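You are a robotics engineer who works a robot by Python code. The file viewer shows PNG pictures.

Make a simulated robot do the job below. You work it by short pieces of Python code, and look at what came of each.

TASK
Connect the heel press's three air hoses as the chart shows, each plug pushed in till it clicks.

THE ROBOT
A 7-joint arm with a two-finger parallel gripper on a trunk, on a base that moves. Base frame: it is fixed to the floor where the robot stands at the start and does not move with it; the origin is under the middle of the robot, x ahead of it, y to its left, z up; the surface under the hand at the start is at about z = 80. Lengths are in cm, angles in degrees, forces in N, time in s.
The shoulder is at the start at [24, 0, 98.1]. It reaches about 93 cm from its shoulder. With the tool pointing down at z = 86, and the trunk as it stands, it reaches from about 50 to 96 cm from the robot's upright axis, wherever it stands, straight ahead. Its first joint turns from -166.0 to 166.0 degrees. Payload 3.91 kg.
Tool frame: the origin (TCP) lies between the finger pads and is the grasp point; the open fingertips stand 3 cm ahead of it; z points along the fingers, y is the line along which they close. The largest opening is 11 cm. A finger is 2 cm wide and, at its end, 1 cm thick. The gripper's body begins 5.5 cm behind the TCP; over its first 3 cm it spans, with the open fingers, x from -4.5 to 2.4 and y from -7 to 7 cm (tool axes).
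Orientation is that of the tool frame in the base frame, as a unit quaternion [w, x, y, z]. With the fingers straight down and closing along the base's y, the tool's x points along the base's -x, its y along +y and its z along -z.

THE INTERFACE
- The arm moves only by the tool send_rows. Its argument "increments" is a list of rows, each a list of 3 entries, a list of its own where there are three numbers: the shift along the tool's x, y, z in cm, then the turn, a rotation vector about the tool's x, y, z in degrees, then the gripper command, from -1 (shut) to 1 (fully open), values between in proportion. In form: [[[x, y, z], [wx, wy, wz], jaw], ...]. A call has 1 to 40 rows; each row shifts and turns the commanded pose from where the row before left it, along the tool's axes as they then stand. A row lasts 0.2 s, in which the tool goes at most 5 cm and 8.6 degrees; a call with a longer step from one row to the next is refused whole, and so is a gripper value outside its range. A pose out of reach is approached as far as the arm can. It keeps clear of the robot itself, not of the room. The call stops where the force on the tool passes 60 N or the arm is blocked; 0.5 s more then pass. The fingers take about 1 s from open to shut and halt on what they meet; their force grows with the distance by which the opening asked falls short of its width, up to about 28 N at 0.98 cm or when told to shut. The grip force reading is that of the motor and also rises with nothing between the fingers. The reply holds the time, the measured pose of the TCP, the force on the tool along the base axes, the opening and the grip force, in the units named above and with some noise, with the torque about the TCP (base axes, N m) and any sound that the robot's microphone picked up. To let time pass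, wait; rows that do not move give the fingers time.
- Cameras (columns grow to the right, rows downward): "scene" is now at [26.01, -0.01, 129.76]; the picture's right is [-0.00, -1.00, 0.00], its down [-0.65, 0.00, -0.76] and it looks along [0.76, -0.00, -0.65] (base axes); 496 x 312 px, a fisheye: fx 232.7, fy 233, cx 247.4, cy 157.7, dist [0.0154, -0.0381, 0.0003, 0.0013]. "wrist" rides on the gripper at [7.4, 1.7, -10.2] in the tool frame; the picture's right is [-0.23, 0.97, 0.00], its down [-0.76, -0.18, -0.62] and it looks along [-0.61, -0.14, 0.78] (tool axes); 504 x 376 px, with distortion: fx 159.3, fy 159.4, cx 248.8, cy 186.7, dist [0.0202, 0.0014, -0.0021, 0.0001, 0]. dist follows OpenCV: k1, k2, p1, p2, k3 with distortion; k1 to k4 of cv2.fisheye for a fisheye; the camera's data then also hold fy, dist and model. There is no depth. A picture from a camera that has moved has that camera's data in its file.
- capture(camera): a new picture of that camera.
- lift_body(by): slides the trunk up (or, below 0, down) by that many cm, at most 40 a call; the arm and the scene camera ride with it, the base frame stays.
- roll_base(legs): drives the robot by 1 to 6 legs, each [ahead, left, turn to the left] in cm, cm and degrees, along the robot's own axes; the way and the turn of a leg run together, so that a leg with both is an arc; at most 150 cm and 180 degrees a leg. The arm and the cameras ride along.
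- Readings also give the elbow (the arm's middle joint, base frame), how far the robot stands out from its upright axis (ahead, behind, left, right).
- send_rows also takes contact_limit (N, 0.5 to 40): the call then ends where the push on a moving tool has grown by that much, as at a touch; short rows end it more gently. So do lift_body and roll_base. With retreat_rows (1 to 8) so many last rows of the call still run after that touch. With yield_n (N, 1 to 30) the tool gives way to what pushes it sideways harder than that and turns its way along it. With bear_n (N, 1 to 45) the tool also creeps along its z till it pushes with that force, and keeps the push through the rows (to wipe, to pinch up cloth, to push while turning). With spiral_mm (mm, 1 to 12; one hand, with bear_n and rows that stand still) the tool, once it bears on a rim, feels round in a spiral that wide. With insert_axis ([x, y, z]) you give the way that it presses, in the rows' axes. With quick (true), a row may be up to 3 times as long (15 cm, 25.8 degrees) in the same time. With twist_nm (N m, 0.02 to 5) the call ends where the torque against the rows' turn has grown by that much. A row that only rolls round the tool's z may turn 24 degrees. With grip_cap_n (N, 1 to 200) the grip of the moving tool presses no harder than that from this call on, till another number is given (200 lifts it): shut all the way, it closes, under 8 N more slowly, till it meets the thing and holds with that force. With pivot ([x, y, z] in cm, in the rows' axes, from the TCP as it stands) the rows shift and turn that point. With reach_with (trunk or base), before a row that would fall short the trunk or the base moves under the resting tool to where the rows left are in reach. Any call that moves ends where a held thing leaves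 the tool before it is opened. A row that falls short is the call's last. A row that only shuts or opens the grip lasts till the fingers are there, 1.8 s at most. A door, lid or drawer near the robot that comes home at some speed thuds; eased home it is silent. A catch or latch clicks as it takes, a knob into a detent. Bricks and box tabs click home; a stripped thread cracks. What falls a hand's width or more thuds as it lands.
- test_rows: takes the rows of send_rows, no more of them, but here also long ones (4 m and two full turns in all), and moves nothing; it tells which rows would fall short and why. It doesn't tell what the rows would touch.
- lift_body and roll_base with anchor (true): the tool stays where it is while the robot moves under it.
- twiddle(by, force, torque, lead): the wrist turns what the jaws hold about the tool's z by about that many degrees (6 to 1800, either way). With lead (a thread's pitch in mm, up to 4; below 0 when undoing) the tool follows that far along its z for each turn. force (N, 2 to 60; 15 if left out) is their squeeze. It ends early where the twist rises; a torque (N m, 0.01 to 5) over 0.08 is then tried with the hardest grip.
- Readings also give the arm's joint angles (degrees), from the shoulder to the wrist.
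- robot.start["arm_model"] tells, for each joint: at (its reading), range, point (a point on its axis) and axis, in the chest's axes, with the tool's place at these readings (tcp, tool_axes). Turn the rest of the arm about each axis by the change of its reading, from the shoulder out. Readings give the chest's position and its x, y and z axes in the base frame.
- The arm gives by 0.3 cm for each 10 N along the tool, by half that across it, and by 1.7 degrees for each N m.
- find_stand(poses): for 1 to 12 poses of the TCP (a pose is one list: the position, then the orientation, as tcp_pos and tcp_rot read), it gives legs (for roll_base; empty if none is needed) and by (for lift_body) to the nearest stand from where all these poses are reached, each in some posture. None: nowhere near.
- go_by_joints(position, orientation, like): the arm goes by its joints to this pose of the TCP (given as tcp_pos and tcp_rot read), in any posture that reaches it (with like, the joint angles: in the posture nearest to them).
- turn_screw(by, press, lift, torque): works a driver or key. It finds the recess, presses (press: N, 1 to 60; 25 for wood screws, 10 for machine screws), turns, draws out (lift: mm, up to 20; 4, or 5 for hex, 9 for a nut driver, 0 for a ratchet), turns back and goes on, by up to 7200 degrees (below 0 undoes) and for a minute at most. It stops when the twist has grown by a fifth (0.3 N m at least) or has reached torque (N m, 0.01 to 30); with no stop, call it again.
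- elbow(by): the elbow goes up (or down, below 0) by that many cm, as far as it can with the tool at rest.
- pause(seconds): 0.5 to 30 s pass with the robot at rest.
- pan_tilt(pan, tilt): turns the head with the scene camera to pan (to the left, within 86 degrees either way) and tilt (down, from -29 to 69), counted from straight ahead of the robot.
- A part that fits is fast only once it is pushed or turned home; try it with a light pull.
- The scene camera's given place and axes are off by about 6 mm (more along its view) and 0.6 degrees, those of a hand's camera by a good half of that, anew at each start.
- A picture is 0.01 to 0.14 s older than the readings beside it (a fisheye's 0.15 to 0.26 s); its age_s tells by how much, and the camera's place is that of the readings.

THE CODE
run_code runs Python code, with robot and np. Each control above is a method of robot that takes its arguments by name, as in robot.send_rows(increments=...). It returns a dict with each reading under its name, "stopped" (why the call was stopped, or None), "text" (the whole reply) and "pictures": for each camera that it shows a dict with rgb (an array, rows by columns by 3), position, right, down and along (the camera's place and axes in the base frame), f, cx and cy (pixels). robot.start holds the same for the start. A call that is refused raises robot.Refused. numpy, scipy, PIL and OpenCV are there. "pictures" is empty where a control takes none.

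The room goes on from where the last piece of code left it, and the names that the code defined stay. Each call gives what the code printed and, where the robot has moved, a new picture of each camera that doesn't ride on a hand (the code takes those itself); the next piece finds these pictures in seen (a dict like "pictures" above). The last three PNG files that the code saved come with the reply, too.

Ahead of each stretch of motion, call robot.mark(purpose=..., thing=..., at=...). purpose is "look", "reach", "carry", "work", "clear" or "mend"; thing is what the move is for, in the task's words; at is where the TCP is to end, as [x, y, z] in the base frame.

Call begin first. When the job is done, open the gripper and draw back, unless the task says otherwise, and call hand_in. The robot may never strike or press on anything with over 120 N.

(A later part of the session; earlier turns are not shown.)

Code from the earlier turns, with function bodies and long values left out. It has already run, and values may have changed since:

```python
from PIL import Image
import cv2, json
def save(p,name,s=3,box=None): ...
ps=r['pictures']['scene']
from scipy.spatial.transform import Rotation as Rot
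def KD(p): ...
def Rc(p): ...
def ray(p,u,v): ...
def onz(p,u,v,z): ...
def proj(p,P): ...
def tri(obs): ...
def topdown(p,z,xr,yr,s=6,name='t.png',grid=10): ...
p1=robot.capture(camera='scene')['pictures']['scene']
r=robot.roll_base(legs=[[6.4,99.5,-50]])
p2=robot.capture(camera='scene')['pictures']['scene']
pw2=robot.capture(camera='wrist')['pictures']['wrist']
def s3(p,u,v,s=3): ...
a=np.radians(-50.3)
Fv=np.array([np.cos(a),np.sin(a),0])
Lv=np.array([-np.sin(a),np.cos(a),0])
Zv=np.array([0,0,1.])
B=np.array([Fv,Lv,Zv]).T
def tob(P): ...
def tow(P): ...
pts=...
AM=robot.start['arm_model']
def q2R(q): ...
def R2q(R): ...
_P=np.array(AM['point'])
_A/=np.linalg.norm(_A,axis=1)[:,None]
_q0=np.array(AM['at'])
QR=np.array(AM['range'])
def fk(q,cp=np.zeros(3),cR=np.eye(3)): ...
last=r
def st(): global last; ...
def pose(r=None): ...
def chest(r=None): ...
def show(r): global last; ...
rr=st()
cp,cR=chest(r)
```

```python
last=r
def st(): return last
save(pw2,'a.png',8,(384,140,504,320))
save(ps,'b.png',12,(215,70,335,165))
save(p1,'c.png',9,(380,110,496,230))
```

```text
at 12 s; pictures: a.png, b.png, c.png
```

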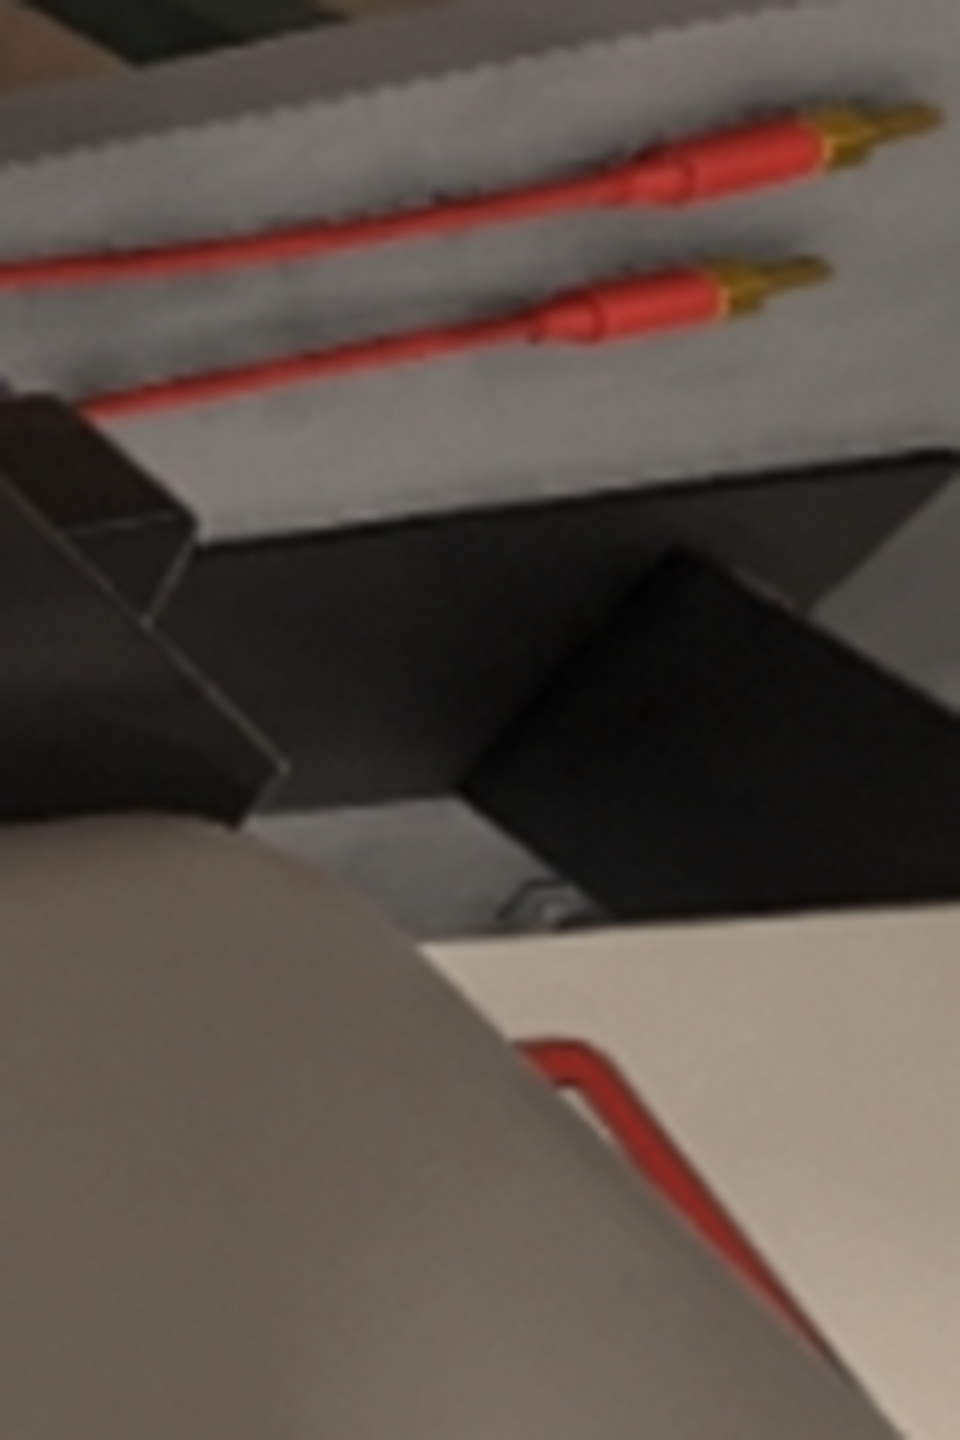

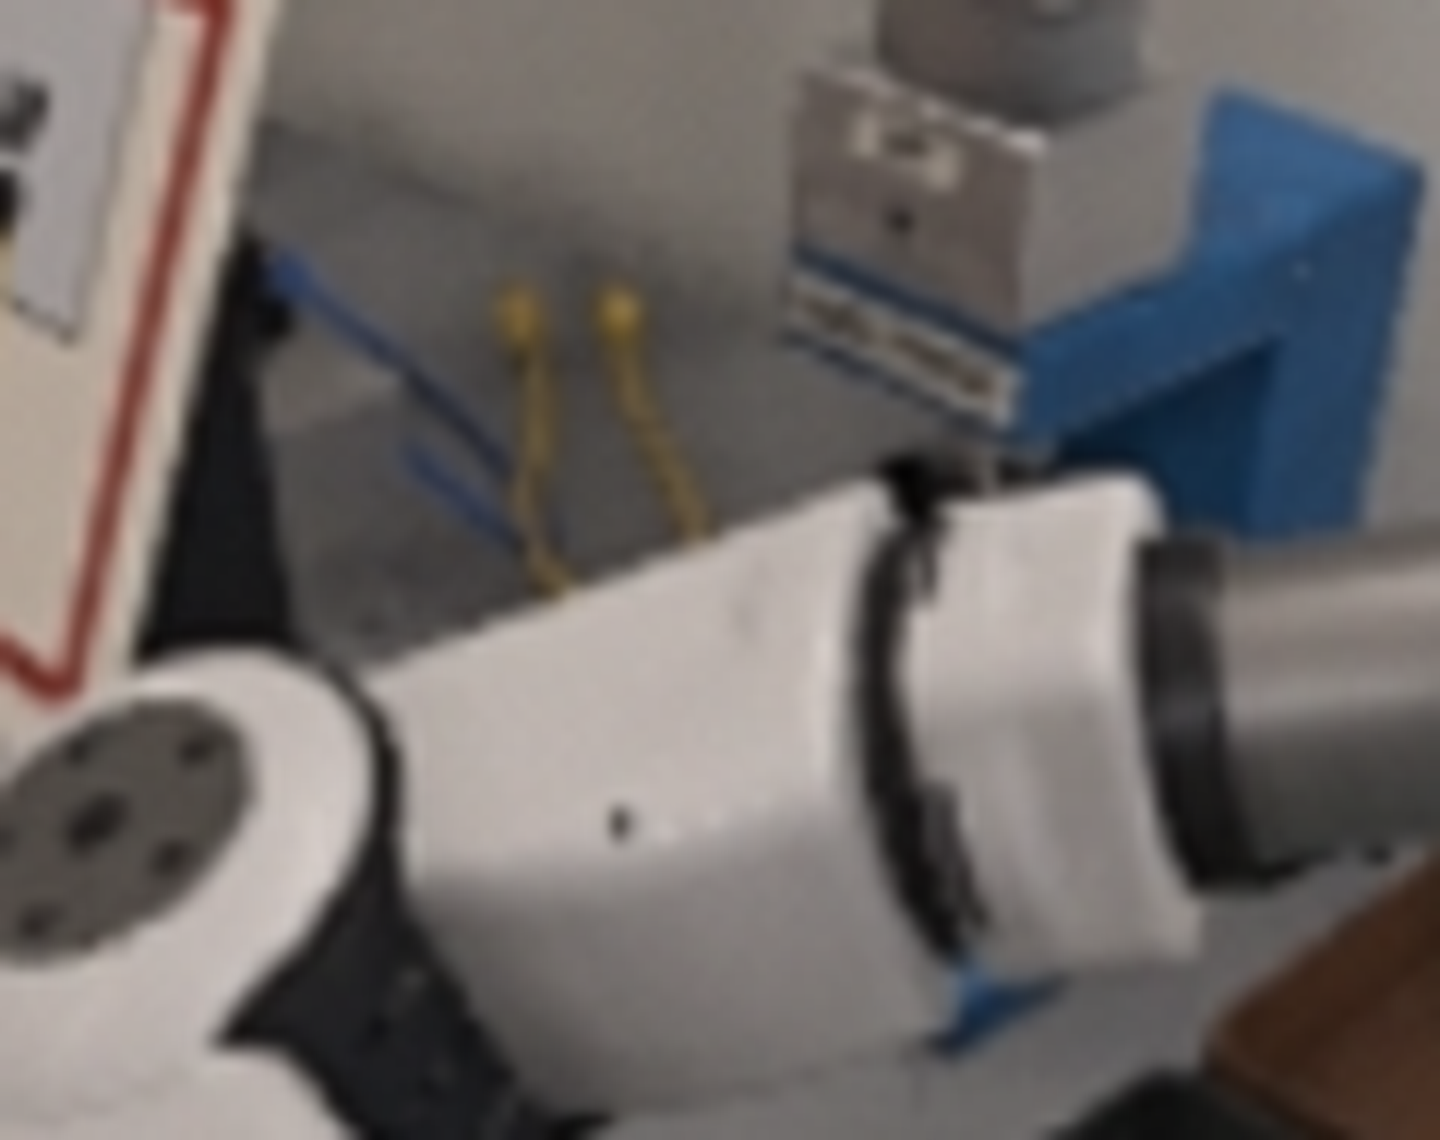

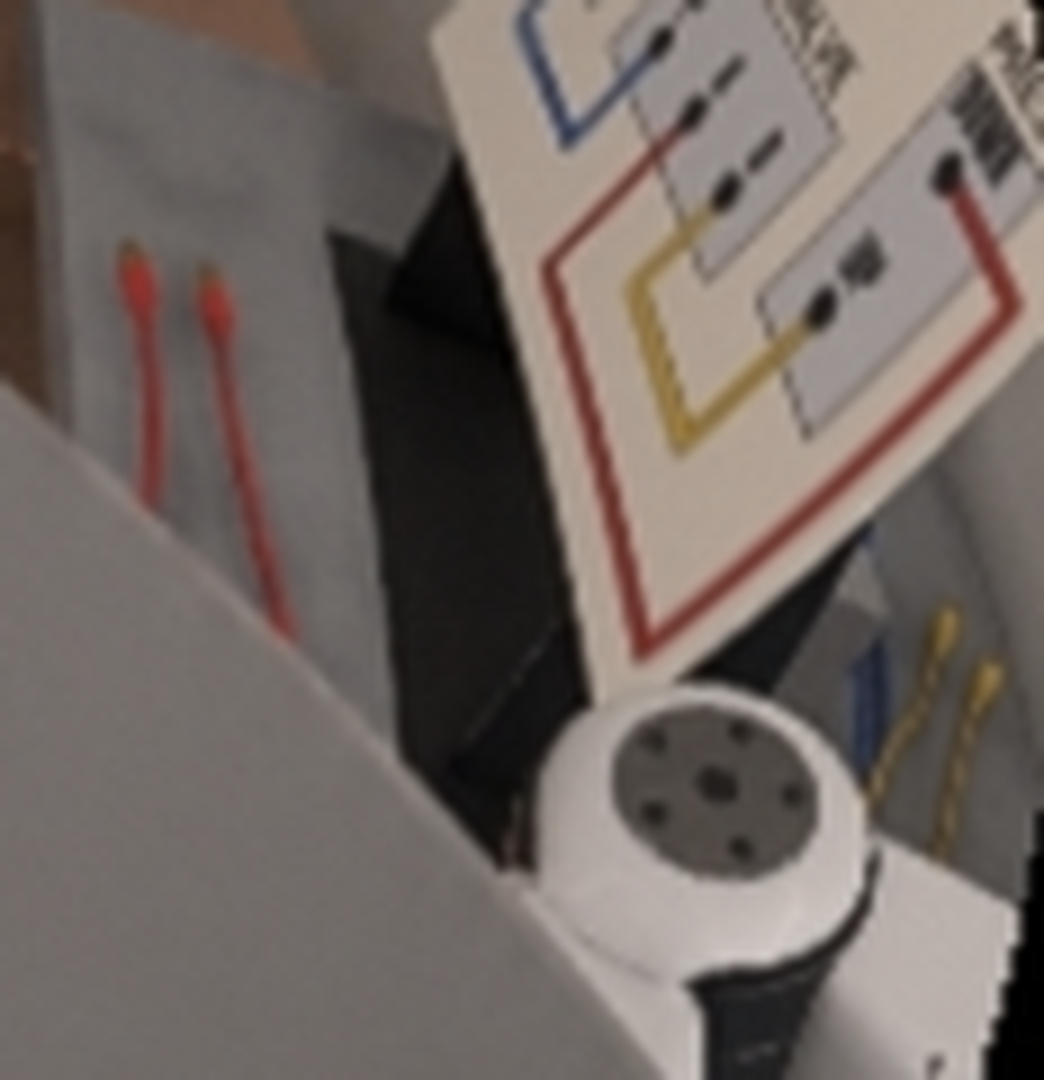

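```python
from scipy.optimize import least_squares
from scipy.spatial.transform import Slerp
from scipy.interpolate import PchipInterpolator
def Rb(x,z):
    "tool orientation in world from tool x and z given in bench axes"
    z=np.array(z,float);z/=np.linalg.norm(z);x=np.array(x,float);x-=z*(x@z);x/=np.linalg.norm(x)
    return B@np.array([x,np.cross(z,x),z]).T
def rows_from(poses,jaws,P0,R0):
    out=[];P=P0;R=R0
    for (Pn,Rn),j in zip(poses,jaws):
        out.append([[float(v) for v in R.T@(Pn-P)],[float(v) for v in np.degrees(Rot.from_matrix(R.T@Rn).as_rotvec())],float(j)]);P,R=Pn,Rn
    return out
def path(wps,P0,R0,j0,v=3.5,w=7.0,ease=True):
    "wps: (pos bench, R world or None, jaw or None). Smooth curve through them."
    Ps=[np.array(P0)];Rs=[R0];Js=[j0]
    for p,R,j in wps:
        Ps.append(tow(p));Rs.append(Rs[-1] if R is None else R);Js.append(Js[-1] if j is None else j)
    T=[0]
    for i in range(1,len(Ps)):
        d=np.linalg.norm(Ps[i]-Ps[i-1]);an=np.degrees(Rot.from_matrix(Rs[i-1].T@Rs[i]).magnitude())
        T.append(T[-1]+max(d/v,an/w,1e-3))
    T=np.array(T);pi=PchipInterpolator(T,tob(np.array(Ps)));sl=Slerp(T,Rot.from_matrix(np.array(Rs)))
    n=max(1,int(np.ceil(T[-1]))+(2 if ease and T[-1]>2 else 0))
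    while True:
        if ease and n>=5:
            sp=np.ones(n);sp[0]=sp[-1]=.35;sp[1]=sp[-2]=.75
        else: sp=np.ones(n)
        ts=np.clip(np.cumsum(sp)/sp.sum()*T[-1],0,T[-1])
        poses=[(tow(pi(t)),sl(t).as_matrix()) for t in ts];jaws=np.interp(ts,T,Js)
        rows=rows_from(poses,jaws,P0,R0)
        if all(np.linalg.norm(a)<4.9 and np.linalg.norm(b)<8.5 for a,b,c in rows): return rows,poses
        n+=1
def ik(P,R,cp,cR,q0,reg=0.002,qref=None,extra=None):
    qref=np.array(q0 if qref is None else qref,float)
    def f(q):
        p,Rr,pts,_=fk(q,cp,cR)
        e=np.r_[p-P,20*Rot.from_matrix(Rr@R.T).as_rotvec(),reg*(q-qref)]
        return e if extra is None else np.r_[e,extra(q,pts)]
    s=least_squares(f,np.clip(q0,QR[:,0]+.01,QR[:,1]-.01),bounds=(QR[:,0],QR[:,1]),max_nfev=60)
    return s.x,np.linalg.norm(s.fun[:6])
JAW=1.0
P0,R0=pose()
Rd=Rb([-1,0,0],[0,0,-1])
rows,poses=path([([20,70,105],None,None),([30,88,108],Rb([-1,0,0],[0.15,0,-1]),None)],P0,R0,1)
t=robot.test_rows(increments=rows); print(t)
```

```text
{'stopped': None, 'text': 'every row is in reach', 'every row is in reach': '', 'pictures': {}}
at 12 s; pictures: scene
```

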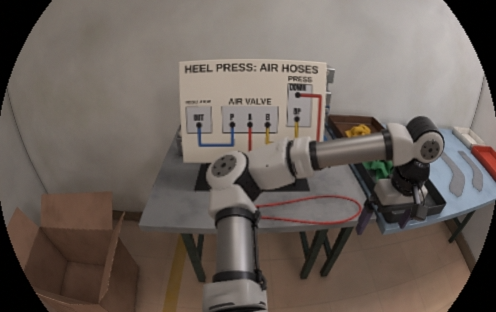

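```python
def go(wps,v=3.5,w=7.0,test=True,tail=0,**kw):
    global JAW
    P0,R0=pose()
    rows,poses=path(wps,P0,R0,JAW,v,w)
    rows+= [[[0,0,0],[0,0,0],rows[-1][2]]]*tail
    assert len(rows)<=40,len(rows)
    if test:
        t=robot.test_rows(increments=rows)
        if 'every row is in reach' not in t['text']: print('TEST:',t['text']); return None
    r=robot.send_rows(increments=rows,**kw); JAW=rows[-1][2]; show(r); return r
def cap(c='wrist'): return robot.capture(camera=c)['pictures'][c]
def mk(purpose,thing,pb): robot.mark(purpose=purpose,thing=thing,at=[float(round(v,1)) for v in tow(pb)])
mk('look','air valve and hoses behind the chart',[63,90,126])
r=robot.lift_body(by=18.4); show(r)
r=go([([24,66,122],None,None),([33,75,126.5],Rb([-1,0,0],[0.1,0,-1]),None)])
p3=cap('scene'); save(p3,'s.png',3); pw3=cap(); save(pw3,'w.png',2)
```

```text
t 14.3 stop None | tcp(b) [ 17.84  59.7  114.02] | x [-1.    0.01 -0.  ] z [ 0. -0. -1.] | F(b) [ 0.24 -0.33  0.6 ] T(b) [-0.   -0.05  0.  ] | grip 10.98 0.1
   q [-9.5, 94.3, 64.5, 113.3, 75.1, 111.4, 72.4] elbow(b) [ 24.52  92.23 120.56] chest(b) [-21.04  89.66 116.39] base [46.92, 83.7, -50.5]
t 16.6 stop None | tcp(b) [ 33.08  74.82 126.53] | x [-1.    0.   -0.09] z [ 0.09  0.   -1.  ] | F(b) [ 1.01  0.59 -0.1 ] T(b) [0.   0.   0.05] | grip 10.98 0.1
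   q [-33.6, 112.5, 63.5, 94.6, 69.0, 110.8, 110.2] elbow(b) [ 18.19 105.18 131.78] chest(b) [-21.09  89.79 116.47] base [46.92, 83.71, -50.6]
   >> joints allow a turn about the tool's z of: [60.0, -280.0]
at 17 s; pictures: scene, s.png, w.png
```

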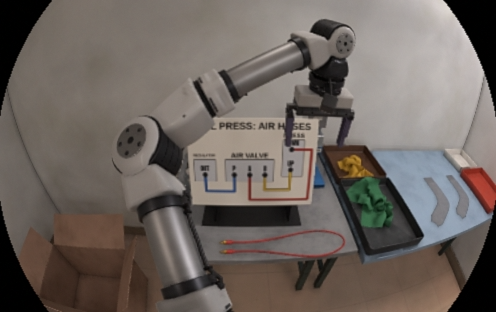

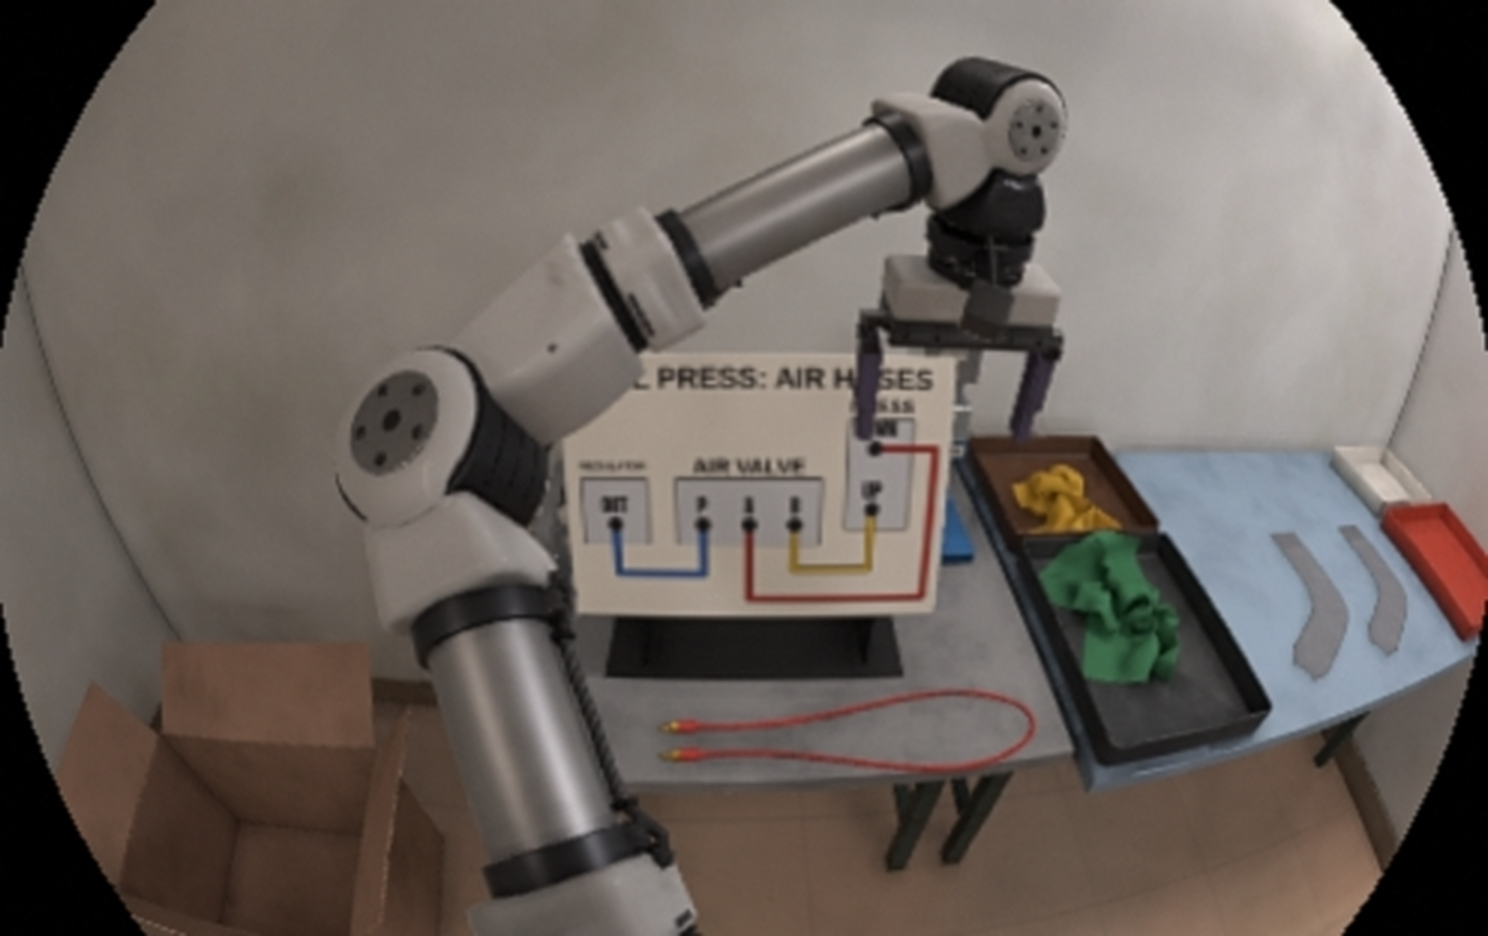

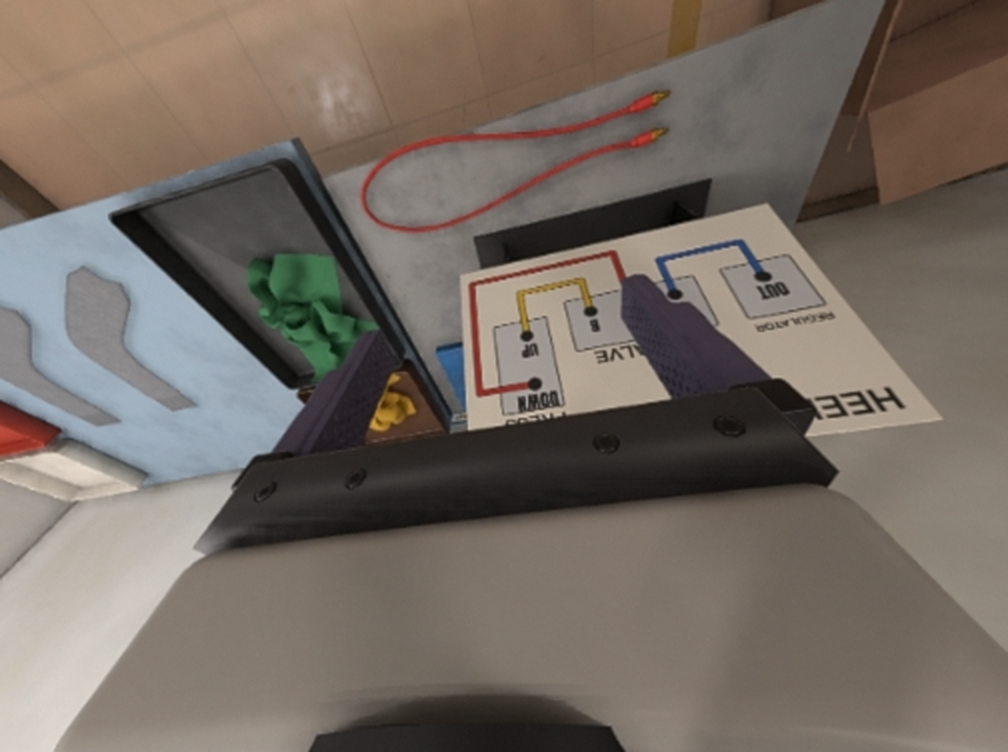

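```python
for k,o in dict(flap=[s3(p3,408,705),s3(p2,372,637)],flap2=[s3(p3,355,905),s3(p2,300,900)],TL=[s3(pw3,941,418,2),s3(p2,537,185),s3(ps,538,75)],BL=[s3(pw3,767,204,2),s3(p2,551,487),s3(p3,578,612)],BR=[s3(pw3,461,275,2),s3(p3,934,611)]).items():
    X,e=tri(o); print(k,tob(X),e)
r=robot.roll_base(legs=[[33,14,0]]); show(r)
p4=cap('scene'); save(p4,'s.png',3); pw4=cap(); save(pw4,'w.png',3)
```

```text
flap [ 59.16 149.92  51.11] [array([-0.1,  0. ]), array([ 0.1, -0. ])]
flap2 [ 15.42 146.14  51.83] [array([0.8, 6.9]), array([-0.7, -8. ])]
TL [ 55.59 108.81 118.84] [array([-3.8, -1. ]), array([-0.7, -0.5]), array([-0.2, -0.3])]
BL [ 46.08 108.54  91.26] [array([-0.8,  0.2]), array([-0.3, -0.9]), array([-0.2,  0.7])]
BR [44.77 67.75 92.79] [array([0.4, 0. ]), array([0.3, 0.1])]
t 19.2 stop None | tcp(b) [ 65.77  88.6  126.54] | x [-1.   0.  -0.1] z [ 0.1   0.01 -1.  ] | F(b) [-0.09  0.2  -1.5 ] T(b) [-0.03 -0.04 -0.01] | grip 10.98 0.0
   q [-33.6, 112.6, 63.5, 94.7, 69.0, 110.8, 110.1] elbow(b) [ 50.97 118.95 131.78] chest(b) [ 11.69 103.49 116.69] base [78.03, 67.96, -50.6]
at 19 s; pictures: scene, s.png, w.png
```

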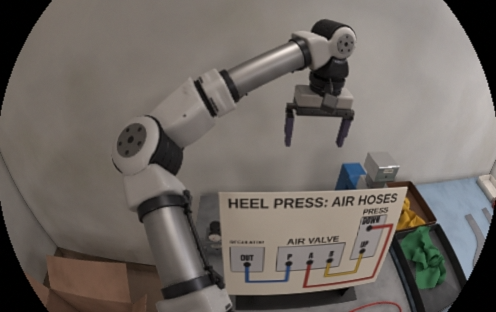

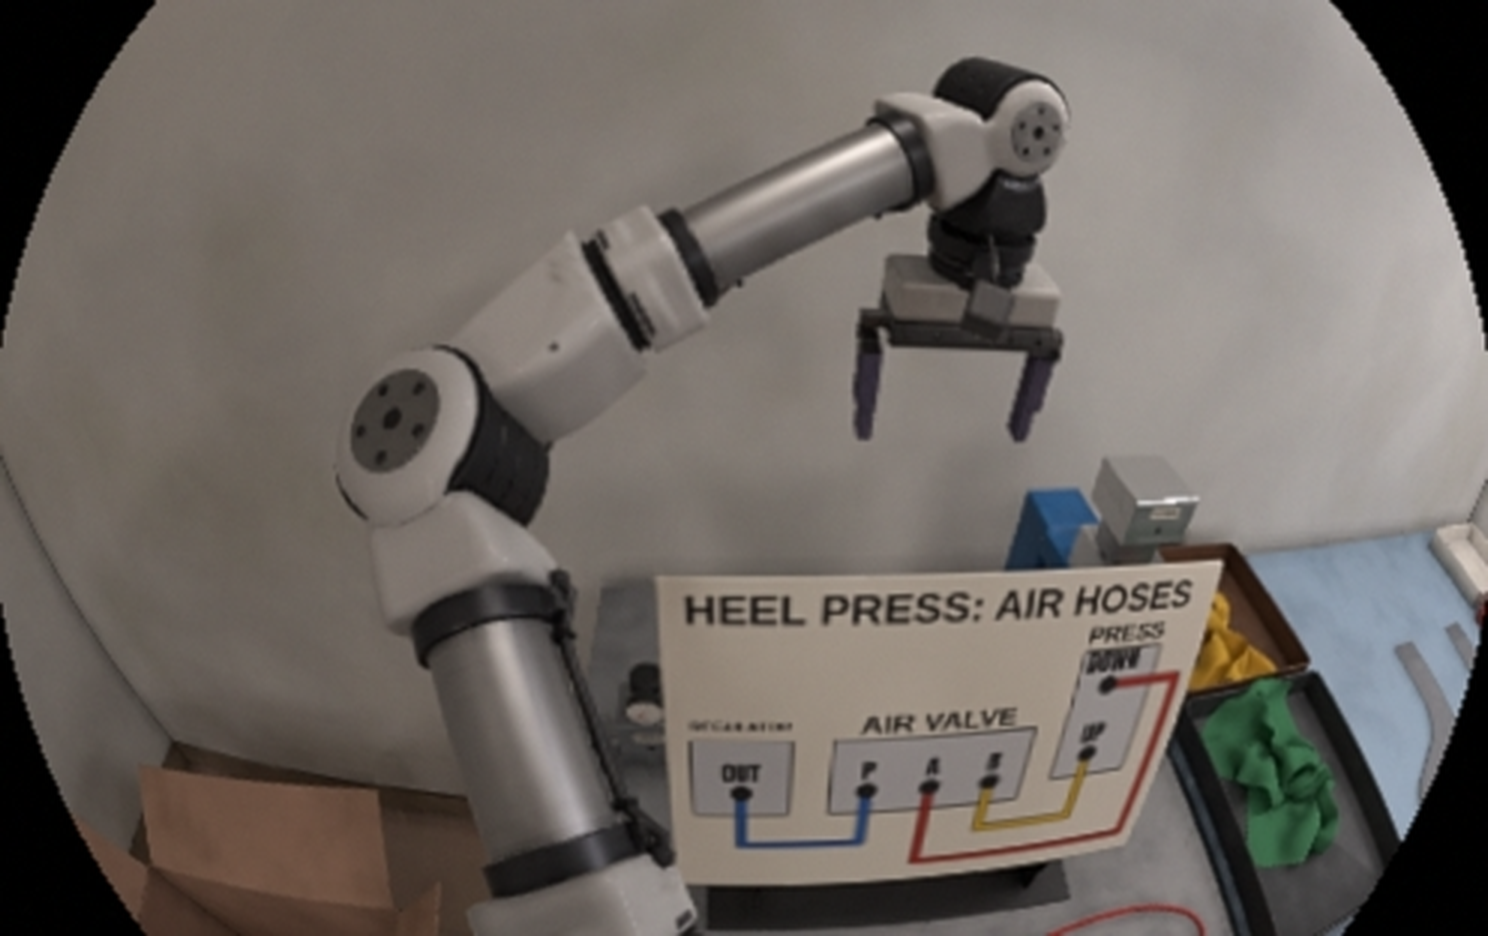

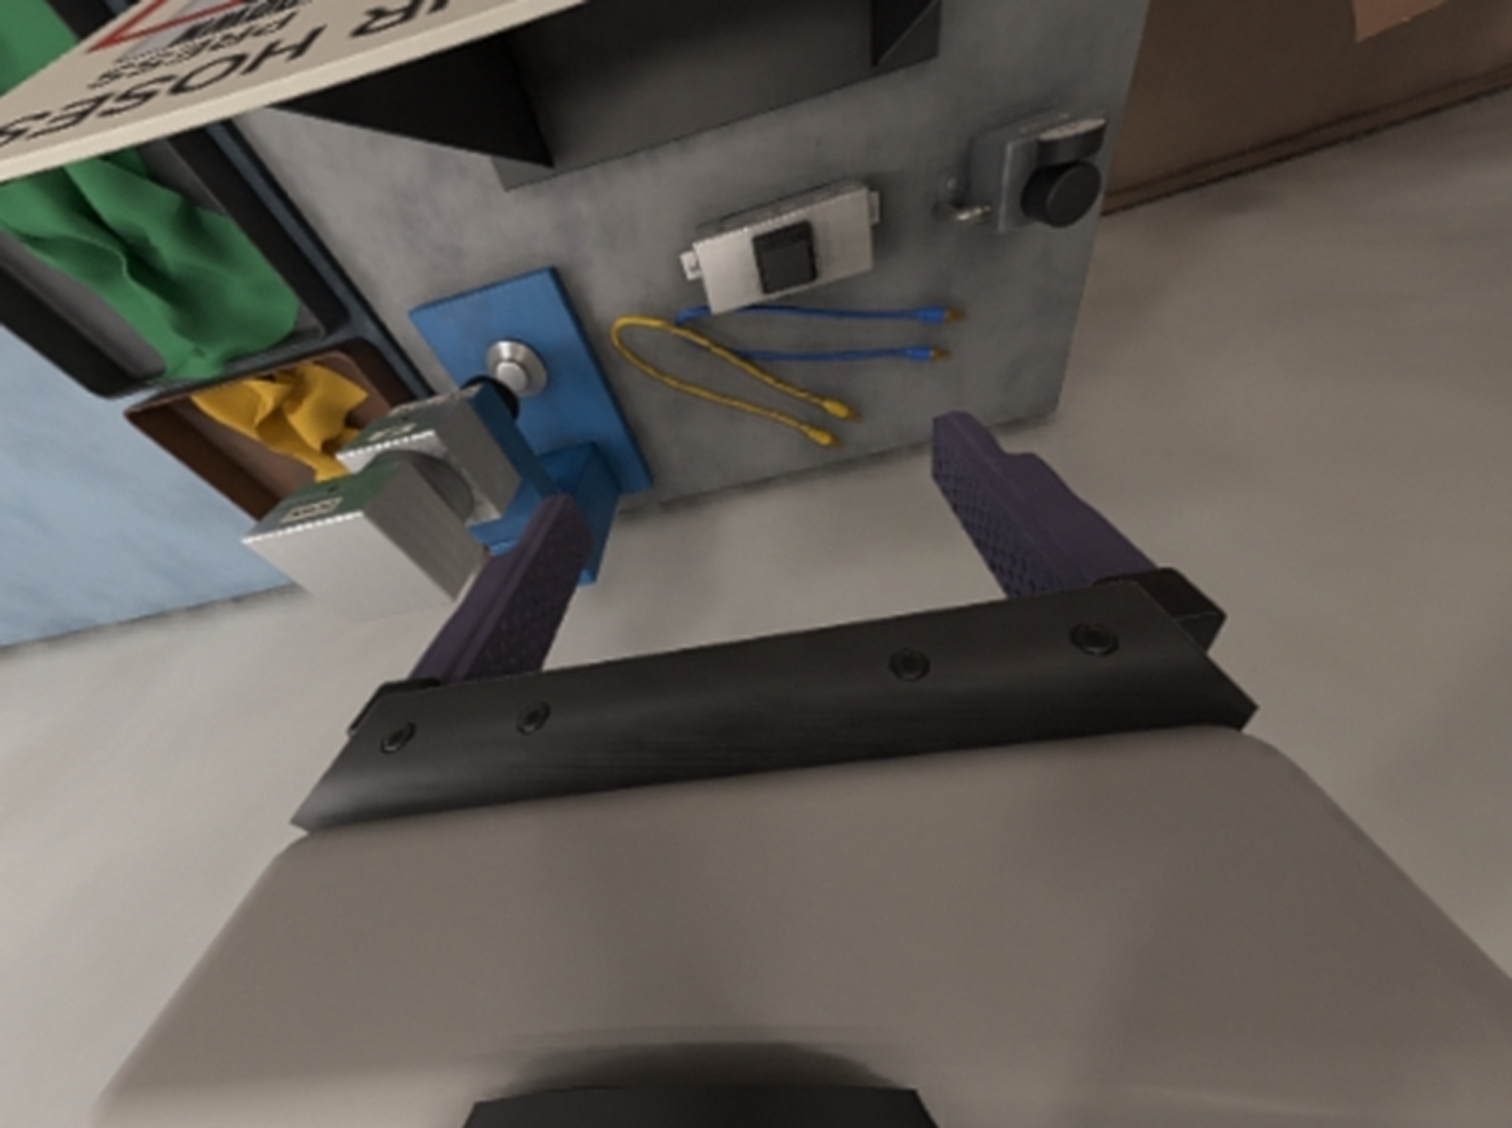

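```python
def plane(p,o,ex,ey,w,h,s):
    "image of plane: origin o(top-left, bench), ex to right, ey down"
    uu,vv=np.meshgrid(np.arange(0,w,1/s),np.arange(0,h,1/s))
    P=np.array(o,float)+uu[...,None]*np.array(ex,float)+vv[...,None]*np.array(ey,float)
    W=tow(P.reshape(-1,3));uv=proj(p,W).astype(np.float32)
    X=(W-np.array(p['position']))@Rc(p)
    uv[X[:,2]<0.35*np.linalg.norm(X,axis=1)]=-100
    uv=uv.reshape(*uu.shape,2)
    return cv2.remap(p['rgb'],uv[...,0],uv[...,1],cv2.INTER_CUBIC).copy()
def top(p,z,Fr,Lr,s=15,name='t.png',g=5):
    im=plane(p,[Fr[1],Lr[1],z],[0,-1,0],[-1,0,0],Lr[1]-Lr[0],Fr[1]-Fr[0],s)
    for x in np.arange(np.ceil(Fr[0]/g)*g,Fr[1],g):
        r_=int((Fr[1]-x)*s); cv2.putText(im,'%g'%x,(2,r_+4),0,.45,(0,255,0),1)
        for y in np.arange(np.ceil(Lr[0]/g)*g,Lr[1],g): cv2.circle(im,(int((Lr[1]-y)*s),r_),1,(0,255,0),-1)
    for y in np.arange(np.ceil(Lr[0]/g)*g,Lr[1],g): cv2.putText(im,'%g'%y,(int((Lr[1]-y)*s)-10,12),0,.45,(0,255,0),1)
    if name: Image.fromarray(im).save(name)
    return im
def front(p,F,Lr,zr,s=40,name='f.png',g=2):
    im=plane(p,[F,Lr[1],zr[1]],[0,-1,0],[0,0,-1],Lr[1]-Lr[0],zr[1]-zr[0],s)
    for x in np.arange(np.ceil(zr[0]/g)*g,zr[1],g):
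        r_=int((zr[1]-x)*s); cv2.putText(im,'%g'%x,(2,r_+4),0,.45,(0,255,0),1)
        for y in np.arange(np.ceil(Lr[0]/g)*g,Lr[1],g): cv2.circle(im,(int((Lr[1]-y)*s),r_),1,(0,255,0),-1)
    for y in np.arange(np.ceil(Lr[0]/g)*g,Lr[1],g): cv2.putText(im,'%g'%y,(int((Lr[1]-y)*s)-10,12),0,.45,(0,255,0),1)
    if name: Image.fromarray(im).save(name)
    return im
top(pw4,80.3,(50,105),(45,125),16)
save(pw4,'a.png',9,(215,25,380,160))
save(p4,'b.png',14,(185,195,240,275))
print(tob(pw4['position']))
for k,o in dict(knob=[s3(pw4,1062,196),s3(p4,645,672)],DOWN=[s3(pw4,332,490),s3(p4,1160,531),s3(ps,877,183)],UP=[s3(ps,869,266),s3(pw4,404,413)]).items():
    X,e=tri(o); print(k,tob(X),e)
```

```text
[ 57.4   90.31 136.12]
knob [ 68.61 112.83  93.07] [array([2.2, 0.9]), array([1.3, 1.1])]
DOWN [ 68.94  62.58 110.72] [array([ 3.6, -0.4]), array([1.4, 0.5]), array([ 0.2, -0.9])]
UP [ 68.41  62.3  101.67] [array([-0.,  0.]), array([0. , 0.1])]
at 19 s; pictures: t.png, a.png, b.png
```

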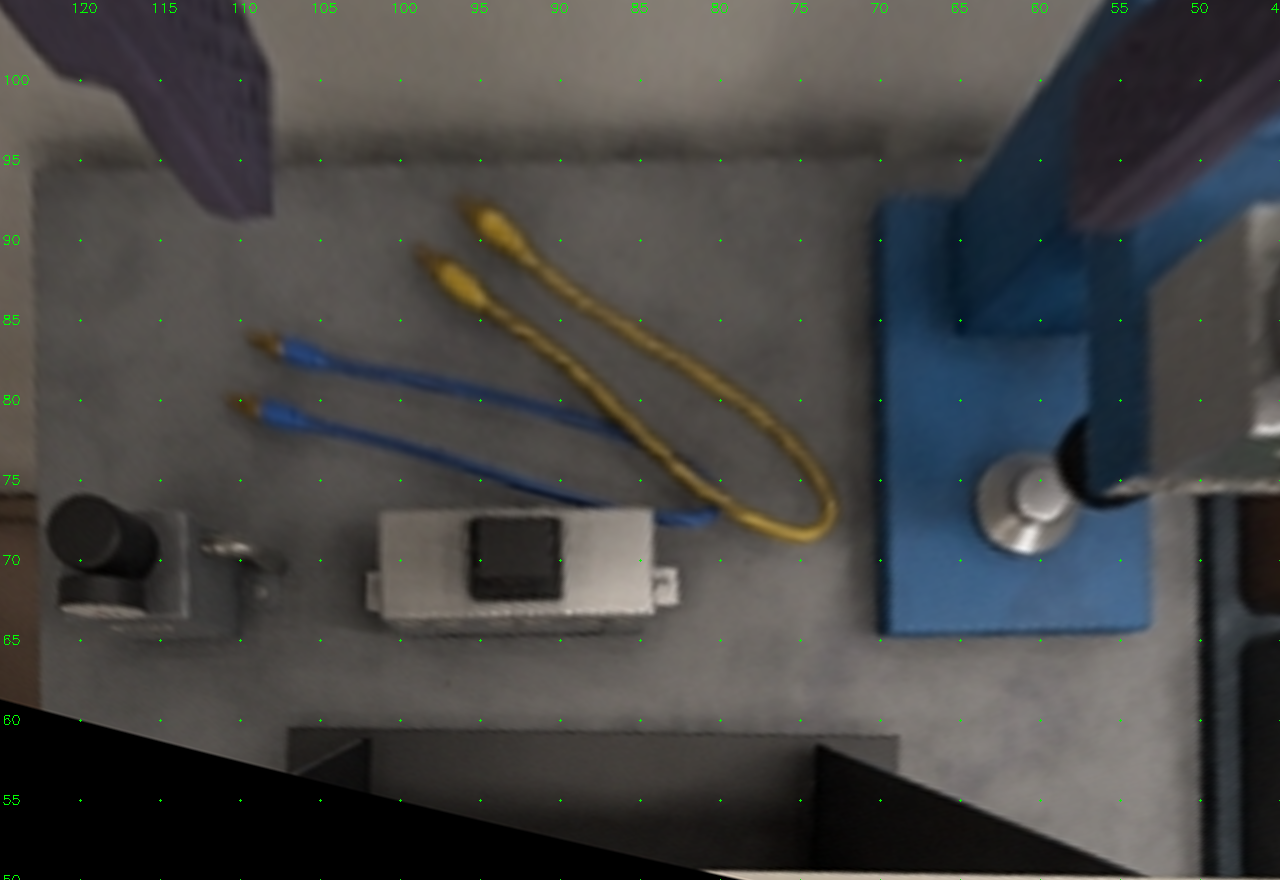

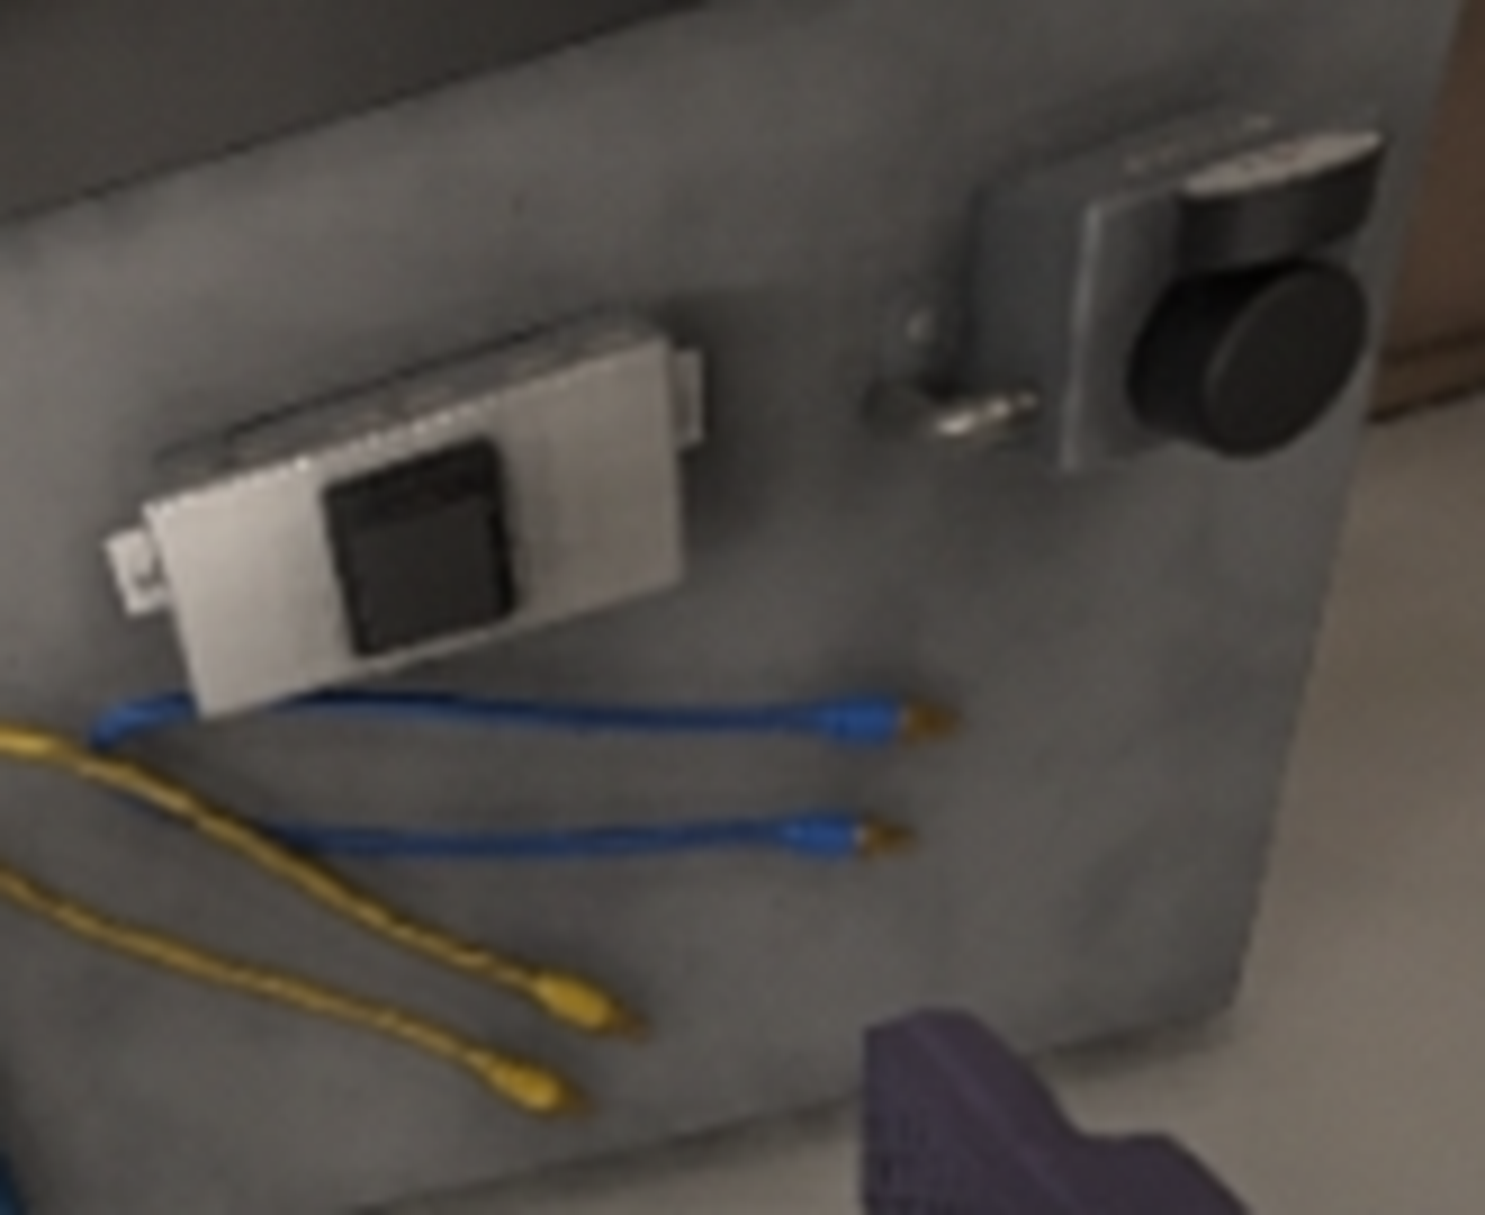

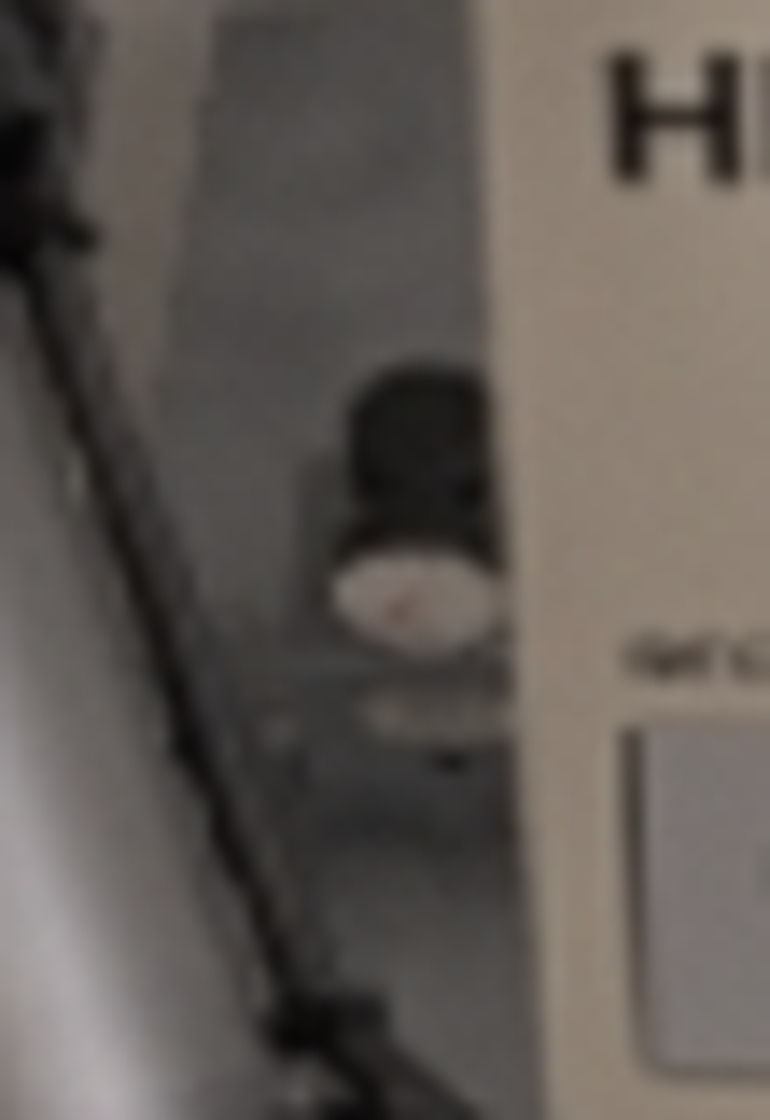

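```python
print('wall/floor',[tob(onz(*s3(p,u,v),0)) for p,u,v in [(p2,380,664),(p3,410,706),(p4,420,830),(p2,345,660)]])
print('skirting top', [tob(onz(*s3(p,u,v),10)) for p,u,v in [(p2,380,635),(p3,410,682),(p4,420,797),(p4,178,742),(pw4,1300,148)]])
X,e=tri([s3(p4,178,742),s3(p3,183,640)]);print(tob(X),e)
print('bench back',tob(onz(*s3(p4,603,587),80)),tob(onz(*s3(pw4,1057,413),80)),tob(onz(*s3(p4,1330,543),80)))
def onL(p,u,v,L):
    d=tob(ray(p,u,v));o=tob(p['position']);return o+d*(L-o[1])/d[1]
def onF(p,u,v,F):
    d=tob(ray(p,u,v));o=tob(p['position']);return o+d*(F-o[0])/d[0]
def onZ(p,u,v,z): return tob(onz(p,u,v,z))
print('support',[onL(*s3(pw4,u,v),74) for u,v in [(553,168),(272,107),(497,35)]],[onL(*s3(ps,u,v),73.5) for u,v in [(718,368),(703,275)]])
print('valve top',[onF(*s3(pw4,u,v),65.4) for u,v in [(694,243),(867,186)]])
print('press',[onF(*s3(ps,u,v),68.5) for u,v in [(849,146),(915,164),(848,192),(912,213),(845,228),(903,250),(843,272),(899,297),(840,295),(897,321)]])
# arm spheres
def armsph(q,cp,cR,jaw=3.0):
    P,R,pts,ax=fk(q,cp,cR);S=[]
    sh,el,wr=pts[1],pts[3],pts[5]
    ua=ax[2];fa=ax[4]
    for t,rad in [(0,6.5),(6,6),(11,5.2),(15,4.3),(19,3.8),(23,3.8),(27,4.2),(31,4.8)]: S.append((sh+ua*t+(el-sh-ua*36)*max(0,(t-26)/10),rad,'up'))
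    for s in(-2.2,2.2): S.append((el+ax[3]*s,4.6,'el'))
    for t,rad in [(32,4.8),(28,4.5),(24,4.2),(20,4.0),(16,3.2),(12,3.2),(8,3.2),(4,3.8)]: S.append((wr-fa*t+(el-wr+fa*36)*max(0,(t-26)/10),rad,'fo'))
    for s in(-2.2,2.2): S.append((wr+ax[5]*s,3.9,'wr'))
    for z,rad in [(-16.5,4),(-13,4)]: S.append((P+R@[0,0,z],rad,'fl'))
    for y in(-4.5,-1.5,1.5,4.5):
        for x in(-2.6,0.5): S.append((P+R@[x,y,-9.2],2.3,'bo'))
    for y in(-5.6,-2.8,0,2.8,5.6):
        for x in(-3.0,0.9): S.append((P+R@[x,y,-6.8],1.7,'ra'))
    S.append((P+R@[7.6,1.8,-11],2.5,'cam'));S.append((P+R@[5.5,1.2,-13.5],2.2,'cam'))
    for s in(-1,1):
        for z in(-4.5,-2.5,-.5): S.append((P+R@[0,s*(jaw/2+.8),z],1.2,'fi'))
    return S
def overlay(p,S,name,s=3):
    im=np.array(Image.fromarray(p['rgb']).resize((p['rgb'].shape[1]*s,p['rgb'].shape[0]*s),Image.LANCZOS))
    for c,rad,n in S:
        d=c-p['position'];D=np.linalg.norm(d);d/=D;u=np.cross(d,[0,0,1]);u/=np.linalg.norm(u);v=np.cross(d,u)
        if D<rad*1.5: continue
        th=np.linspace(0,6.283,40);pp=proj(p,c+rad*(np.outer(np.cos(th),u)+np.outer(np.sin(th),v)))
        cv2.polylines(im,[((pp+.5)*s).astype(np.int32)],True,(0,255,0),1)
    Image.fromarray(im).save(name)
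overlay(p4,armsph(last['joint angles'],*chest(),11),'a.png')
overlay(ps,armsph(robot.start['joint angles'],*chest(robot.start),11),'b.png')
```

```text
wall/floor [array([ 93.71, 182.56,   0.  ]), array([ 94.33, 180.56,   0.  ]), array([ 89.82, 180.18,   0.  ]), array([ 93.74, 193.77,   0.  ])]
skirting top [array([ 95.06, 179.07,  10.  ]), array([ 95.22, 177.1 ,  10.  ]), array([ 94.05, 177.38,  10.  ]), array([ 93.7 , 260.49,  10.  ]), array([ 93.56, 199.14,  10.  ])]
[ 84.33 242.57  28.23] [array([-2.2, -0.5]), array([2. , 0.5])]
bench back [ 94.89 123.15  80.  ] [ 95.09 123.41  80.  ] [ 98.82 -12.18  80.  ]
support [array([58.55, 74.  , 80.66]), array([ 54.26,  74.  , 111.19]), array([50.79, 74.  , 81.2 ])] [array([57.41, 73.5 , 88.27]), array([ 55.75,  73.5 , 100.22])]
valve top [array([65.4 , 85.17, 88.01]), array([ 65.4 , 100.03,  85.99])]
press [array([ 68.5 ,  66.18, 113.48]), array([ 68.5 ,  57.99, 113.63]), array([ 68.5 ,  65.93, 108.66]), array([ 68.5 ,  57.74, 108.83]), array([ 68.5 ,  66.  , 104.68]), array([ 68.5 ,  58.31, 104.81]), array([68.5 , 65.83, 99.69]), array([68.5 , 58.1 , 99.77]), array([68.5 , 66.  , 96.88]), array([68.5 , 57.97, 97.1 ])]
at 19 s; pictures: a.png, b.png
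```

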